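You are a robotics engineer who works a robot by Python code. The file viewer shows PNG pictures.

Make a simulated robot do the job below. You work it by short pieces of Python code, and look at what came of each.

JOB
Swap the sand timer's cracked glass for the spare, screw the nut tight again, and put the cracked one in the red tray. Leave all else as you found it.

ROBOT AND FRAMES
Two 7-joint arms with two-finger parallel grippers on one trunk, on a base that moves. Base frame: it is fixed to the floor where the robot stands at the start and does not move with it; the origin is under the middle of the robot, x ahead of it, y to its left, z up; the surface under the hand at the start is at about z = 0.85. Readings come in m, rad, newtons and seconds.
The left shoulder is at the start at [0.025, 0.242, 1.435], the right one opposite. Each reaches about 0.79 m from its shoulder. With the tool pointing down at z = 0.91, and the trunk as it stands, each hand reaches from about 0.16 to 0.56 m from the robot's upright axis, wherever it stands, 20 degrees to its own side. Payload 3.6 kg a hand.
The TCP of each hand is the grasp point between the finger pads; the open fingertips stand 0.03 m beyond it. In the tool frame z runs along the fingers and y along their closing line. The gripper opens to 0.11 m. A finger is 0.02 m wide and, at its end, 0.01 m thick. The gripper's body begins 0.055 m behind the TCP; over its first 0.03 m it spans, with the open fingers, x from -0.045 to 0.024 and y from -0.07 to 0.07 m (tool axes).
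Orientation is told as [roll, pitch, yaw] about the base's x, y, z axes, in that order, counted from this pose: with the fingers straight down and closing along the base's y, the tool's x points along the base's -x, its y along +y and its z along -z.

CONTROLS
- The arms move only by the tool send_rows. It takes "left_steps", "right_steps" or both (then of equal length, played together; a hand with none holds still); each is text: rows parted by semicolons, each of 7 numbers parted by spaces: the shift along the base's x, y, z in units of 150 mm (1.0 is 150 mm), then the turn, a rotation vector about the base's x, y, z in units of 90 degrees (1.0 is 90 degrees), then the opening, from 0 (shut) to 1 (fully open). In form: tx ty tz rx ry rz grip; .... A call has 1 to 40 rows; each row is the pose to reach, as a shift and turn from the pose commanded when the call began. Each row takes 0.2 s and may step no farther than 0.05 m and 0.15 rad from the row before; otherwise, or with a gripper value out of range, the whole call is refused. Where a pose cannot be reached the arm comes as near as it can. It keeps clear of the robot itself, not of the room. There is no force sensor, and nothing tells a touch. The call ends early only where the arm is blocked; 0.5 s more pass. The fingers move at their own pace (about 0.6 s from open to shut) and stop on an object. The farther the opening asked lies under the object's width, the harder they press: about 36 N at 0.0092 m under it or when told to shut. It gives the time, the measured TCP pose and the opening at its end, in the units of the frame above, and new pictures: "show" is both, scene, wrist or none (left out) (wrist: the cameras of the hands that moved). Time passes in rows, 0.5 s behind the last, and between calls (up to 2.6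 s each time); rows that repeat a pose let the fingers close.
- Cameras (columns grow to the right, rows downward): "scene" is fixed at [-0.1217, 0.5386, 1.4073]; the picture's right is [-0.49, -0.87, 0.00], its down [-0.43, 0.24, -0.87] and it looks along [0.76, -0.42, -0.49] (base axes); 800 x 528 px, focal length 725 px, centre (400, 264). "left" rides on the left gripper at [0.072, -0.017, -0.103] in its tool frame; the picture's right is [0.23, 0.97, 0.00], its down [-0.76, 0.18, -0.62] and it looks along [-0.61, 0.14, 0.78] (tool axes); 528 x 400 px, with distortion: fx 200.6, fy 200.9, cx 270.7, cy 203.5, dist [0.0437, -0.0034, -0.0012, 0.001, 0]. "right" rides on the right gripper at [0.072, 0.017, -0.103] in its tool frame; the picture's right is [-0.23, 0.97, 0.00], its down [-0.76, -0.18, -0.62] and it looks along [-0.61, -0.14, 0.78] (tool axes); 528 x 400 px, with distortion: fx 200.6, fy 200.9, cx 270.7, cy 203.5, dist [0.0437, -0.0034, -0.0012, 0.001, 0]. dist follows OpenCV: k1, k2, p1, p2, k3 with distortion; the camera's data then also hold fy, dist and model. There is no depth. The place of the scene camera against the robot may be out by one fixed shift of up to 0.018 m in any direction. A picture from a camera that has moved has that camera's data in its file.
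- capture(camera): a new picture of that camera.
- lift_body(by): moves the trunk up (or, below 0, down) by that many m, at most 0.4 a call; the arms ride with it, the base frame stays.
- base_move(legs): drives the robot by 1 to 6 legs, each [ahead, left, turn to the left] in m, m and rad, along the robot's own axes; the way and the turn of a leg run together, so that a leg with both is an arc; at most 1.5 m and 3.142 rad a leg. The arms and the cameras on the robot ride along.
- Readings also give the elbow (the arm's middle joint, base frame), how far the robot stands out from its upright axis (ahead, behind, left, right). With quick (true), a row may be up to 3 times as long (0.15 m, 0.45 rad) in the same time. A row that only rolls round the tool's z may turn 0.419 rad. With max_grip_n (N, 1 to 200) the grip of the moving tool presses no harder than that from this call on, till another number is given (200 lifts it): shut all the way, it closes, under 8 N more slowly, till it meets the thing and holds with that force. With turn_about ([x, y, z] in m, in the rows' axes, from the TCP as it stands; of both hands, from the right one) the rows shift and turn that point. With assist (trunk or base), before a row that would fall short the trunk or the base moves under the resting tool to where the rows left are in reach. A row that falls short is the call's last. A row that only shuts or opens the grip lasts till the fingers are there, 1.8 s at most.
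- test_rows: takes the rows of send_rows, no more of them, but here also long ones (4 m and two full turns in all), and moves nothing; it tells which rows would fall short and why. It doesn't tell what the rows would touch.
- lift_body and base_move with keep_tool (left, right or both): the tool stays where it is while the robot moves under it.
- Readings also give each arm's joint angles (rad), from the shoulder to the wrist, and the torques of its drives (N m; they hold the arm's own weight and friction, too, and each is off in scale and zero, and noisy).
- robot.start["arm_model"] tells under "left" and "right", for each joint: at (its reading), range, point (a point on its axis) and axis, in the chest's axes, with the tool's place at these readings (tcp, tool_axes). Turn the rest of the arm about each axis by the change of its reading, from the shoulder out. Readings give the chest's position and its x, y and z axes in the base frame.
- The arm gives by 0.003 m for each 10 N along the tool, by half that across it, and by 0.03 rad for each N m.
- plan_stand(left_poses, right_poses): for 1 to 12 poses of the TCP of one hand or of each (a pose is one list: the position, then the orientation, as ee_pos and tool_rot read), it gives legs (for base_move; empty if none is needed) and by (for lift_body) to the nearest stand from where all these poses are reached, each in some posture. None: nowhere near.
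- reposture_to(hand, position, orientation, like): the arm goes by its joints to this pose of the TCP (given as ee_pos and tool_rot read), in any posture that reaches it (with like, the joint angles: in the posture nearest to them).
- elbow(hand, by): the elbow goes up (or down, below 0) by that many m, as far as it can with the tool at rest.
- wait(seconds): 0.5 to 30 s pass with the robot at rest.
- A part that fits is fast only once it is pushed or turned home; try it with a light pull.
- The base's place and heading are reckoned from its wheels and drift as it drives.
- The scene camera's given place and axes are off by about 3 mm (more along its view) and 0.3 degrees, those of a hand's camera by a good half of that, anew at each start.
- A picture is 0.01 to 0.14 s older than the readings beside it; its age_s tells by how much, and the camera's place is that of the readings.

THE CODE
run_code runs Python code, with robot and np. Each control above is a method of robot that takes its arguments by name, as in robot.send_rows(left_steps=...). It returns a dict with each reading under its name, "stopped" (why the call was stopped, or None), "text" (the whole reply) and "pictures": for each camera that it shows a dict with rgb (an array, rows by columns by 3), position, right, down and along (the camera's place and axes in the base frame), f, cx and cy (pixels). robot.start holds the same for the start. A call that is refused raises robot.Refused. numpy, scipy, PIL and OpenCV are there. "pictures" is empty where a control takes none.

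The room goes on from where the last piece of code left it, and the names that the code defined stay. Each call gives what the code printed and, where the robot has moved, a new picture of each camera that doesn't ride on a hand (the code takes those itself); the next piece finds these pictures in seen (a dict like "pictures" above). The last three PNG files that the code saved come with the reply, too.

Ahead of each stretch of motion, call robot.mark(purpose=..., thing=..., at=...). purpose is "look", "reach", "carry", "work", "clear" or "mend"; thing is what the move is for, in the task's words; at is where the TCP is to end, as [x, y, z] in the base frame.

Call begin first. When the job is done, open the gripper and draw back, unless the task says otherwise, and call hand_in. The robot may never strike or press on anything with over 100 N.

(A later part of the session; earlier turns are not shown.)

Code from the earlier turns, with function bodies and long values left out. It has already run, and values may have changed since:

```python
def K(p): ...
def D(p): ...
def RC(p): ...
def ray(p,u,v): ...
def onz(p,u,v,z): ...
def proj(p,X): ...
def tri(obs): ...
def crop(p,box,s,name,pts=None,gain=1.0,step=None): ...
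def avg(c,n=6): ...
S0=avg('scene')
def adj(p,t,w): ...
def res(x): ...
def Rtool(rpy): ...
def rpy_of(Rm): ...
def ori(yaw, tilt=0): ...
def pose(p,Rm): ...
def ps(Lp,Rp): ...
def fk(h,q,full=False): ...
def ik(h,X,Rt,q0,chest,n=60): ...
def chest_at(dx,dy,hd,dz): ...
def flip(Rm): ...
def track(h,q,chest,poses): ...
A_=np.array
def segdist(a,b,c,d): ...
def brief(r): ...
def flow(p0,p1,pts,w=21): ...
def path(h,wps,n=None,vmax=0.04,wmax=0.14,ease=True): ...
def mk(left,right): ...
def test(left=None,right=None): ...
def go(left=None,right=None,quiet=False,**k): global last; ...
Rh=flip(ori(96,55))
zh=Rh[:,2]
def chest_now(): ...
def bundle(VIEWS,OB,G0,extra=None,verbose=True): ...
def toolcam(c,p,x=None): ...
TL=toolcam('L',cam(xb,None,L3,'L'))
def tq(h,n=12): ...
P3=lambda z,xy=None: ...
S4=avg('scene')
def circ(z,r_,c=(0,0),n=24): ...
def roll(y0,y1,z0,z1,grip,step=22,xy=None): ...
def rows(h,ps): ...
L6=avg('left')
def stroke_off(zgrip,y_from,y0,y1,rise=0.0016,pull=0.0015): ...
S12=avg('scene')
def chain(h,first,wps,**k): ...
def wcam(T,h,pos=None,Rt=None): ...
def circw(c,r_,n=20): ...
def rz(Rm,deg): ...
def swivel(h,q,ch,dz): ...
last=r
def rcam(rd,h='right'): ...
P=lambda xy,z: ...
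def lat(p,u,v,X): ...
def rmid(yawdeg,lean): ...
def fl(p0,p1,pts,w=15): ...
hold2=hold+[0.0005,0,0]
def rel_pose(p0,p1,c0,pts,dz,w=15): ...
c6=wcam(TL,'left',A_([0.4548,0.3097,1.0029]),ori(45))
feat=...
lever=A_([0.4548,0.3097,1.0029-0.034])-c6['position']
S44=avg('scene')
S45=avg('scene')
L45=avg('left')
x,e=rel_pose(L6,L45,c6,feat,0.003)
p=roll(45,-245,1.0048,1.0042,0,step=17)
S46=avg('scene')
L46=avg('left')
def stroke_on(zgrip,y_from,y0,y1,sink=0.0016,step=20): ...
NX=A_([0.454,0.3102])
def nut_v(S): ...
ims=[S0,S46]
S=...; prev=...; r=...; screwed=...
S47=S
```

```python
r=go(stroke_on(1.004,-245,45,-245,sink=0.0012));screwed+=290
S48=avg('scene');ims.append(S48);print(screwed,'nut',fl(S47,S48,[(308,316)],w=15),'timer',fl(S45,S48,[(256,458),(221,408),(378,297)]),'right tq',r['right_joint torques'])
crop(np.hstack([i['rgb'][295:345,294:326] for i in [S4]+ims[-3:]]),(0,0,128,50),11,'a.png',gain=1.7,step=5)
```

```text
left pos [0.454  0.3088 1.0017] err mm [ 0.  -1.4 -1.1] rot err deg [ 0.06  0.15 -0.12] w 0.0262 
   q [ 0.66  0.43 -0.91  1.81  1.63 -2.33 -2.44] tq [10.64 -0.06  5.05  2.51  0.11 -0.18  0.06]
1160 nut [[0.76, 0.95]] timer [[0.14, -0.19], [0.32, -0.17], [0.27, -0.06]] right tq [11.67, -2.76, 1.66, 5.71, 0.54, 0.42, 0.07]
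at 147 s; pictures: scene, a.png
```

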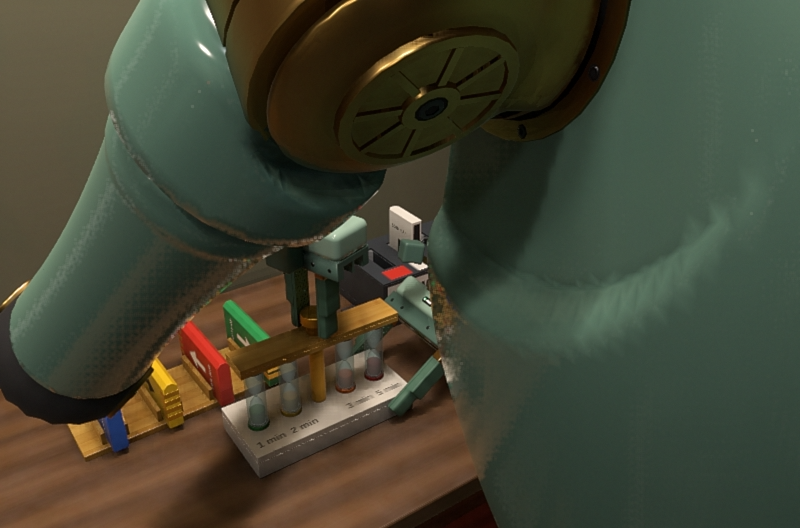

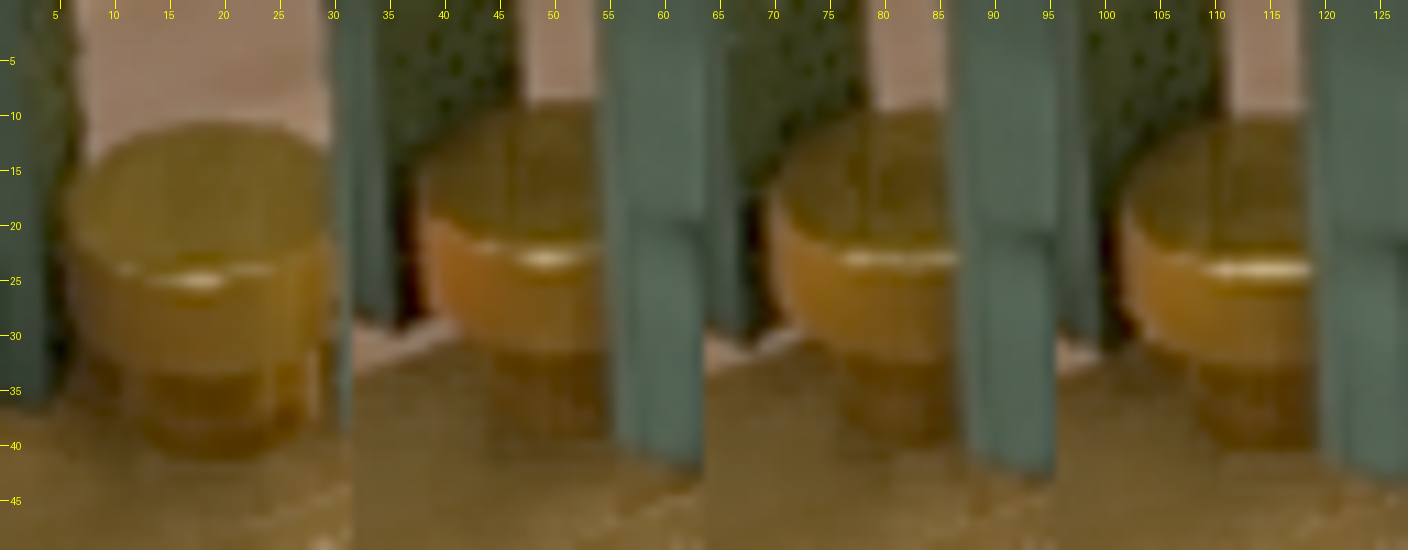

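```python
zc=1.0025
r=go(stroke_on(1.0033,-245,45,-190,sink=0.0008));screwed+=235;yw=-190
print(screwed,'q7 torque',r['left_joint torques'][6])
while yw>-245 and abs(r['left_joint torques'][6]-0.08)<0.12 and not r['stopped']:
    r=go(roll(yw,yw-28,zc,zc,0,step=10));yw-=28;screwed+=28
    print(screwed,'q7 torque',r['left_joint torques'][6],'right tq',r['right_joint torques'])
S49=avg('scene');L49=avg('left');ims.append(S49);print('timer',fl(S45,S49,[(256,458),(221,408),(378,297)]))
crop(np.hstack([i['rgb'][295:345,294:326] for i in [S4]+ims[-3:]]),(0,0,128,50),11,'a.png',gain=1.7,step=5)
```

```text
left pos [0.4545 0.3099 1.0026] err mm [ 0.5 -0.3  0.1] rot err deg [-0.02  0.24 -0.  ] w 0.0262 
   q [ 0.67  0.44 -0.94  1.81  1.63 -2.3  -1.48] tq [11.58 -0.52  5.53  2.43 -0.22 -0.07  0.17]
1395 q7 torque 0.17
left pos [0.4545 0.3098 1.0026] err mm [ 0.5 -0.4  0.1] rot err deg [-0.04  0.32 -0.08] w 0.0262 
   q [ 0.68  0.44 -0.94  1.81  1.63 -2.3  -1.97] tq [11.42  0.08  5.87  2.61 -0.21  0.12  0.12]
1423 q7 torque 0.12 right tq [10.83, -3.34, 1.4, 6.75, 0.59, 0.67, -0.1]
left pos [0.4544 0.3097 1.0025] err mm [ 0.4 -0.5  0. ] rot err deg [0.24 0.17 0.19] w 0.0262 
   q [ 0.67  0.44 -0.93  1.81  1.63 -2.31 -2.45] tq [11.1  -2.19  4.66  3.33  0.32  0.41 -0.09]
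1451 q7 torque -0.09 right tq [11.42, -3.51, 1.57, 6.6, 0.81, 0.48, -0.01]
timer [[0.38, -0.19], [0.37, -0.25], [0.32, -0.02]]
at 156 s; pictures: scene, a.png
```

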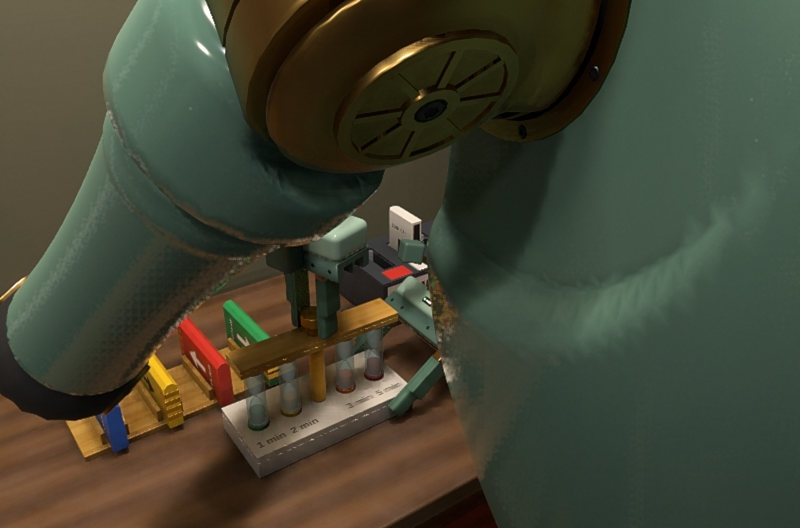

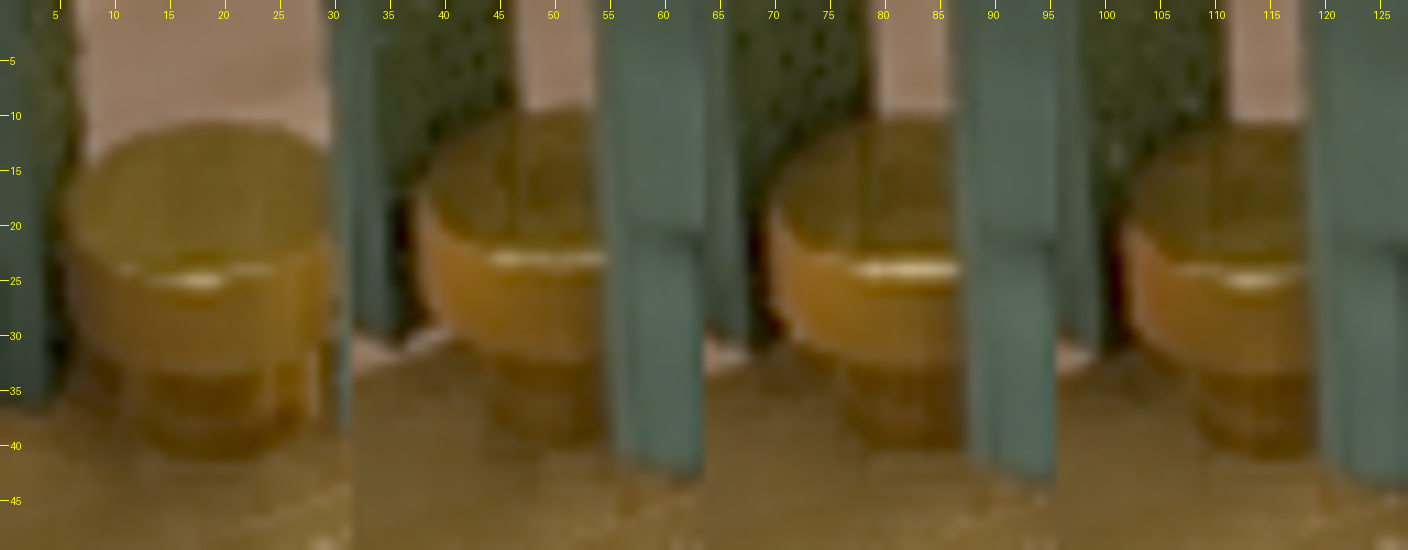

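```python
r=go(roll(yw,yw-10,zc,zc,0,step=5));yw-=10;screwed+=10
print(screwed,'q7 torque',r['left_joint torques'][6],'right tq',r['right_joint torques'])
S50=avg('scene');L50=avg('left');print('timer',fl(S49,S50,[(256,458),(221,408),(378,297),(239,372)]))
crop(np.hstack([L49['rgb'][140:210,230:305],L50['rgb'][140:210,230:305]]),(0,0,150,70),9,'a.png',gain=1.7)
```

```text
left pos [0.4544 0.3097 1.0025] err mm [ 0.4 -0.5  0. ] rot err deg [0.28 0.07 0.56] w 0.0262 
   q [ 0.66  0.43 -0.91  1.81  1.63 -2.34 -2.62] tq [10.31 -0.48  4.44  3.13  0.27  0.13 -0.23]
1461 q7 torque -0.23 right tq [12.23, -3.3, 1.6, 6.4, 0.72, 0.5, 0.01]
timer [[-0.11, 0.05], [-0.03, 0.0], [-0.01, 0.04], [0.03, -0.06]]
at 157 s; pictures: scene, a.png
```

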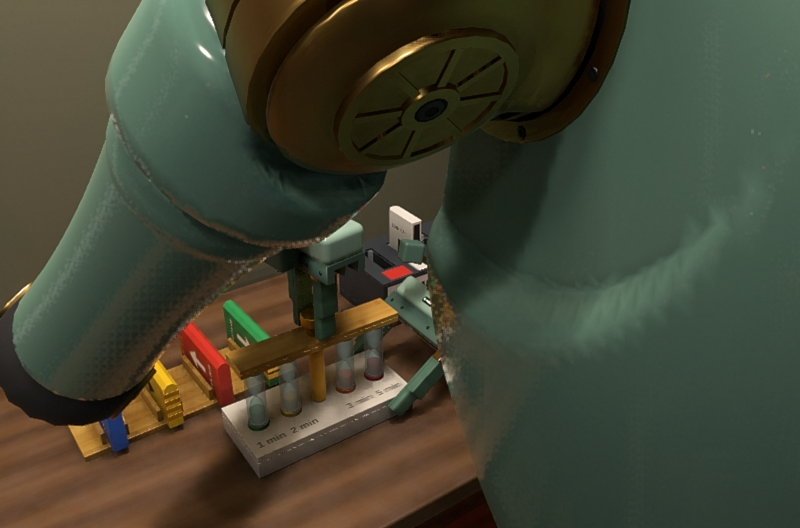

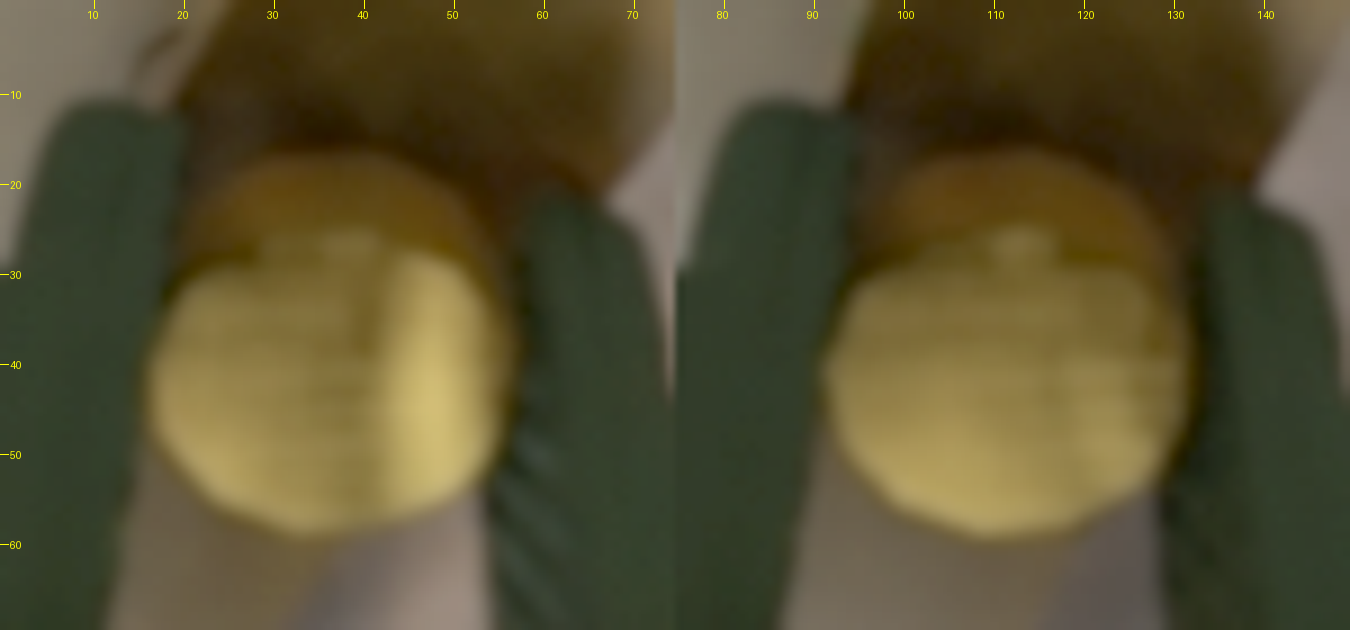

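```python
r=go(roll(yw,yw-8,zc,zc,0,step=4));yw-=8;screwed+=8
print(screwed,'q7 torque',r['left_joint torques'][6],'right tq',r['right_joint torques'])
S51=avg('scene');L51=avg('left');print('timer',fl(S49,S51,[(256,458),(221,408),(378,297),(239,372)]))
crop(np.hstack([L50['rgb'][140:210,230:305],L51['rgb'][140:210,230:305]]),(0,0,150,70),9,'a.png',gain=1.7)
```

```text
left pos [0.4544 0.3099 1.0025] err mm [ 0.4 -0.3  0. ] rot err deg [0.28 0.09 0.89] w 0.0262 
   q [ 0.66  0.43 -0.91  1.81  1.62 -2.33 -2.75] tq [10.81  0.02  4.93  3.28  0.03 -0.05 -0.33]
1469 q7 torque -0.33 right tq [11.41, -3.52, 1.44, 5.87, 0.71, 0.41, 0.09]
timer [[-0.11, 0.04], [-0.03, 0.0], [0.03, 0.09], [0.0, -0.06]]
at 157 s; pictures: scene, a.png
```

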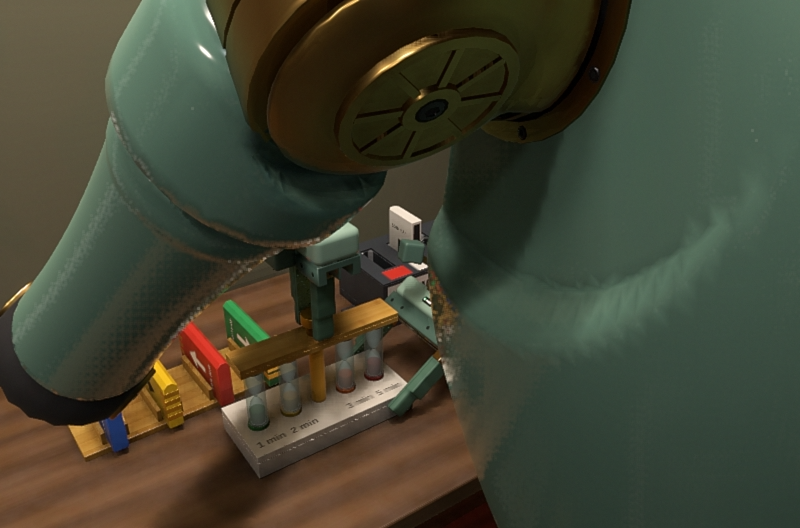

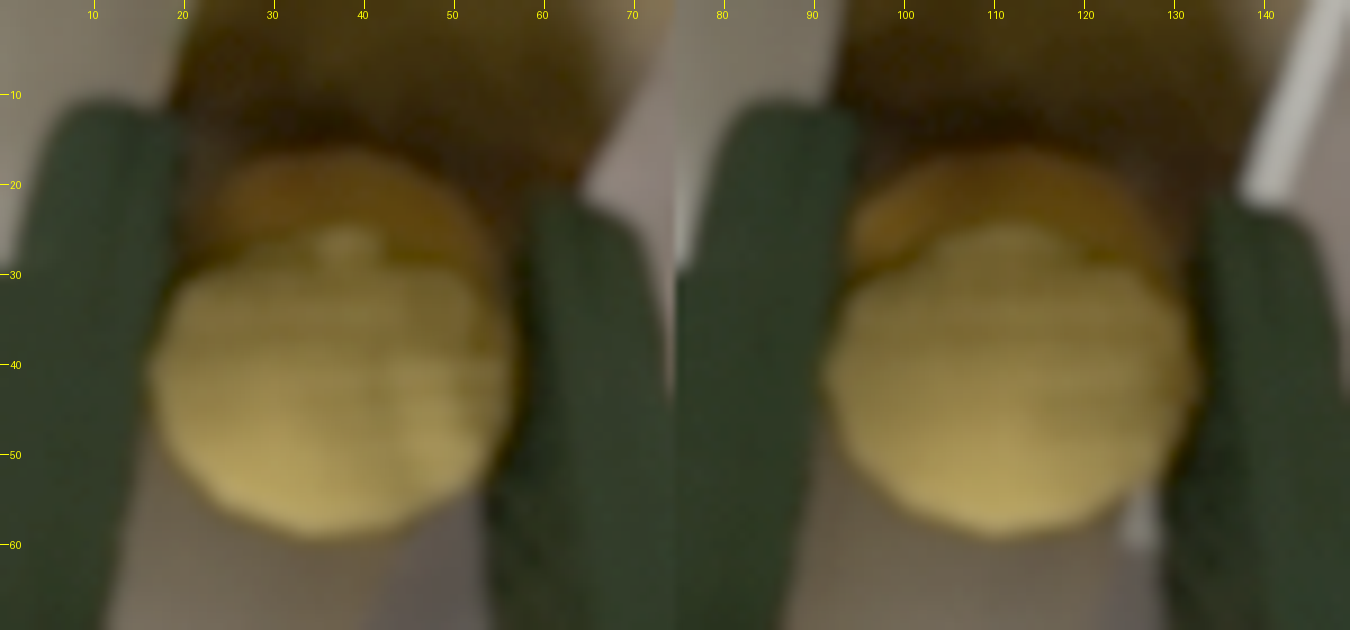

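```python
endL=A_([0.39,0.44,1.08]);endR=A_([0.435,0.07,1.02])
robot.mark(purpose='clear',thing='sand timer',at=endL.tolist())
pl=chain('left',[(P3(zc),ori(yw),0.2),(P3(zc),ori(yw),0.42),(P3(zc+0.015),ori(yw),0.5),(P3(zc+0.04),ori(yw),0.6)],[([0.435,0.35,1.07],ori(yw+20),0.8),(endL,ori(yw+55),1.0)])
pr=chain('right',[(hold2,Rh,0.7),(hold2,Rh,0.85),(hold2,Rh,1.0),(hold2,Rh,1.0)],[(hold2-0.06*zh,Rh,1.0),(endR,rmid(-55,22),1.0)],vmax=0.035)
test(pl,pr)
o=track('right',last['right_joint angles'],chest_now(),[x[:2] for x in pr]);print('elbow y',min(p[3][1] for q_,e,p in o))
if min(p[3][1] for q_,e,p in o)>-0.23:
    r=go(pl,pr);print(r['right_elbow'],r['stands out'])
    S52=avg('scene');R52=avg('right');L52=avg('left')
    print('vs start',fl(S0,S52,[(256,458),(221,408),(411,388),(378,297),(313,316)]))
    crop(np.hstack([S0['rgb'][285:480,215:420],S52['rgb'][285:480,215:420]]),(0,0,410,195),4,'a.png',gain=1.3)
    crop(R52,(0,0,528,280),3,'b.png',gain=1.2)
    crop(L52,(0,0,528,280),3,'c.png',gain=1.2)
```

```text
12 13 every row is in reach
elbow y -0.2054118524303981
left pos [0.3903 0.4387 1.079 ] err mm [ 0.3 -1.3 -1. ] rot err deg [-0.05  0.03 -0.03] w 0.1082 
   q [ 0.72  1.   -0.9   2.25  1.92 -2.17 -1.83] tq [9.01 3.65 6.45 1.01 0.04 0.02 0.09]
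right pos [0.4365 0.0686 1.0206] err mm [ 1.5 -1.4  0.6] rot err deg [ 0.02 -0.12 -0.08] w 0.1095 
   q [ 0.55  0.56 -0.78  1.92  1.67 -1.92  2.5 ] tq [11.4   1.46  4.36  4.46  0.36  0.2  -0.02]
[0.2471, -0.2073, 1.1351] [0.442, 0.304, 0.566, 0.463]
vs start [[0.86, -0.12], [0.81, -0.2], [0.8, 0.07], [1.4, 0.07], [0.61, -0.09]]
at 160 s; pictures: scene, a.png, b.png, c.png
```

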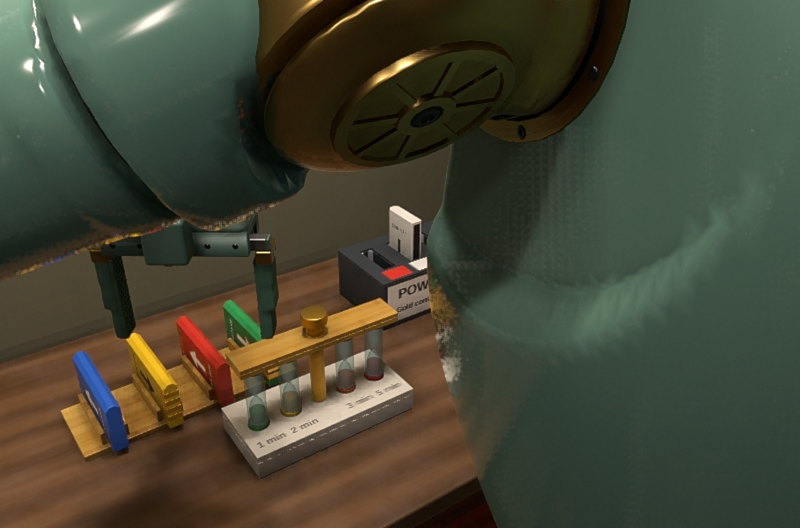

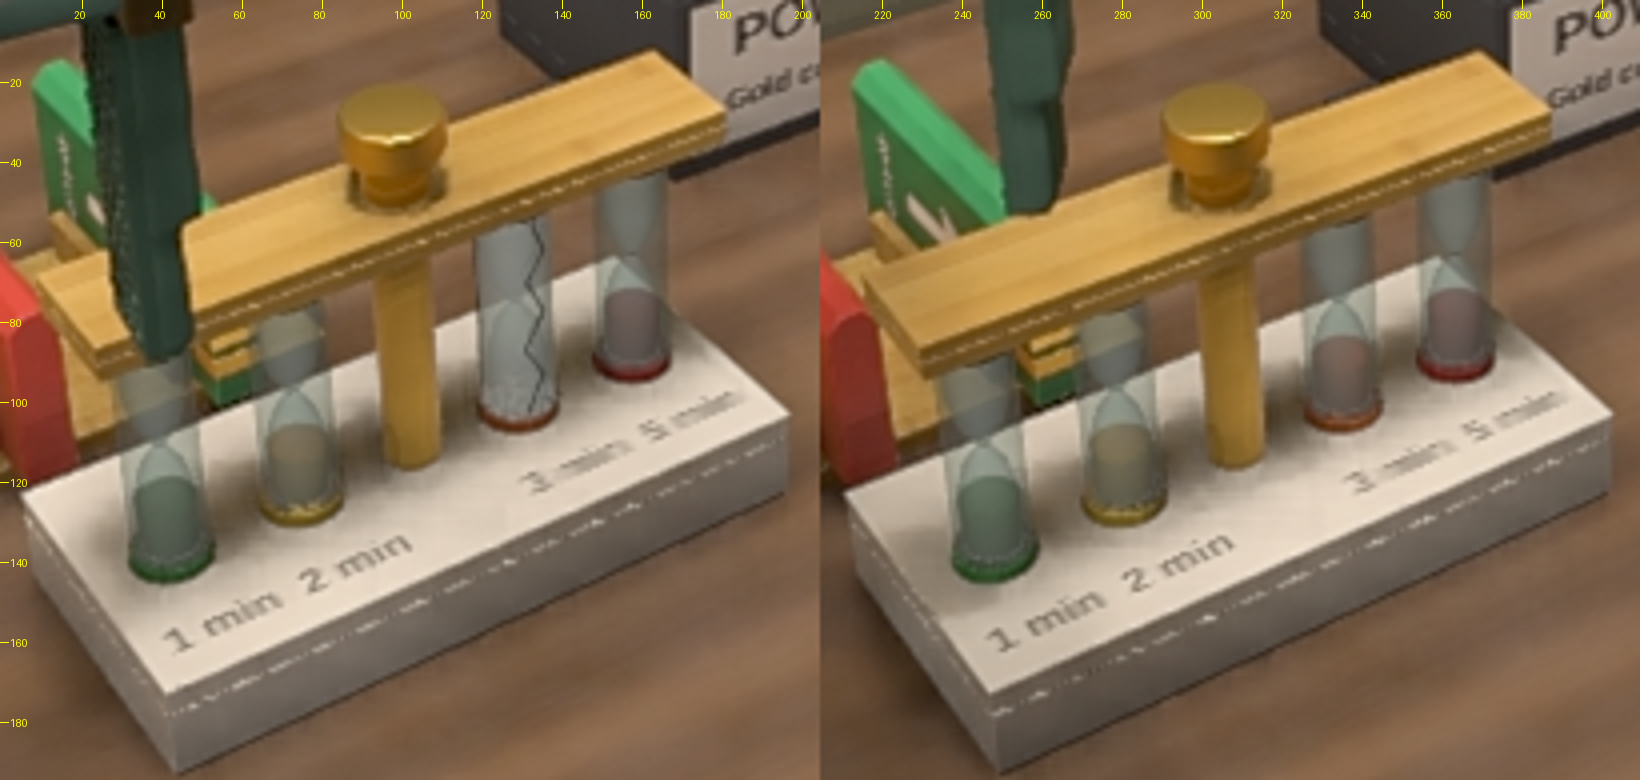

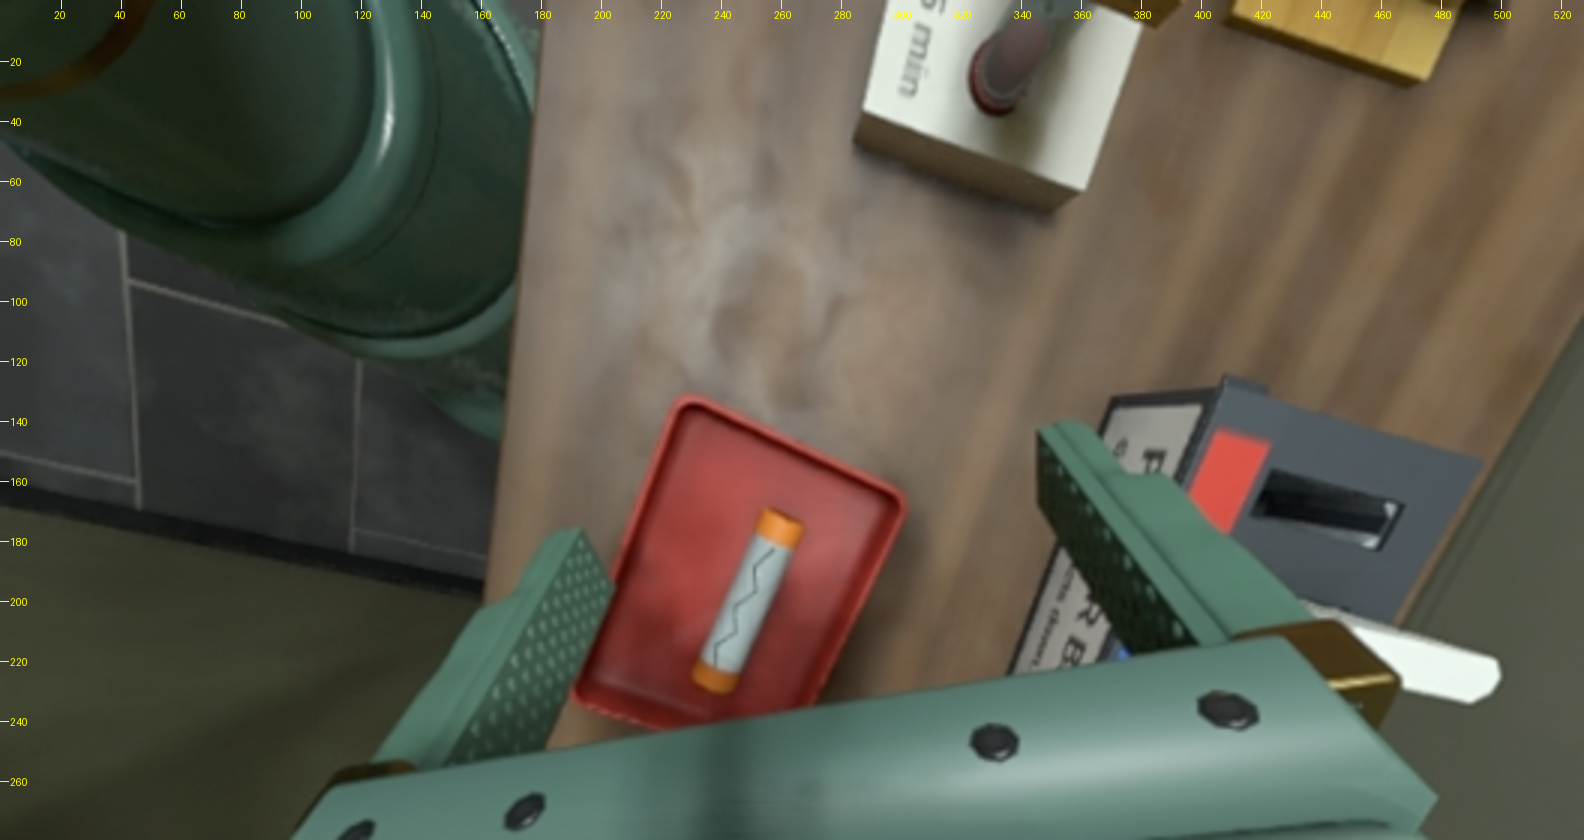

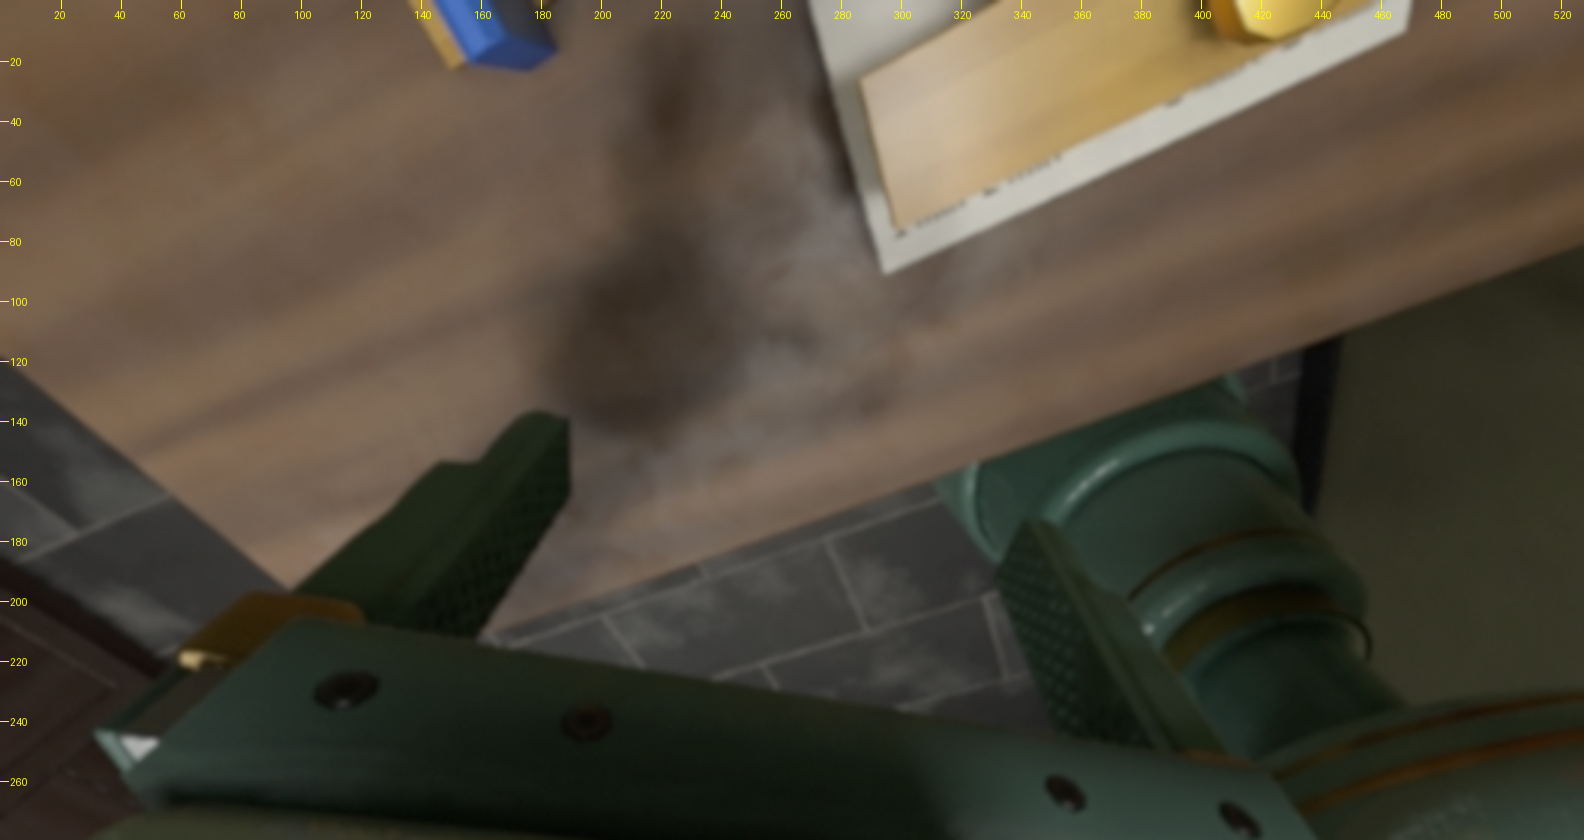

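Request:
hand_in()

```text
Handed in.
```

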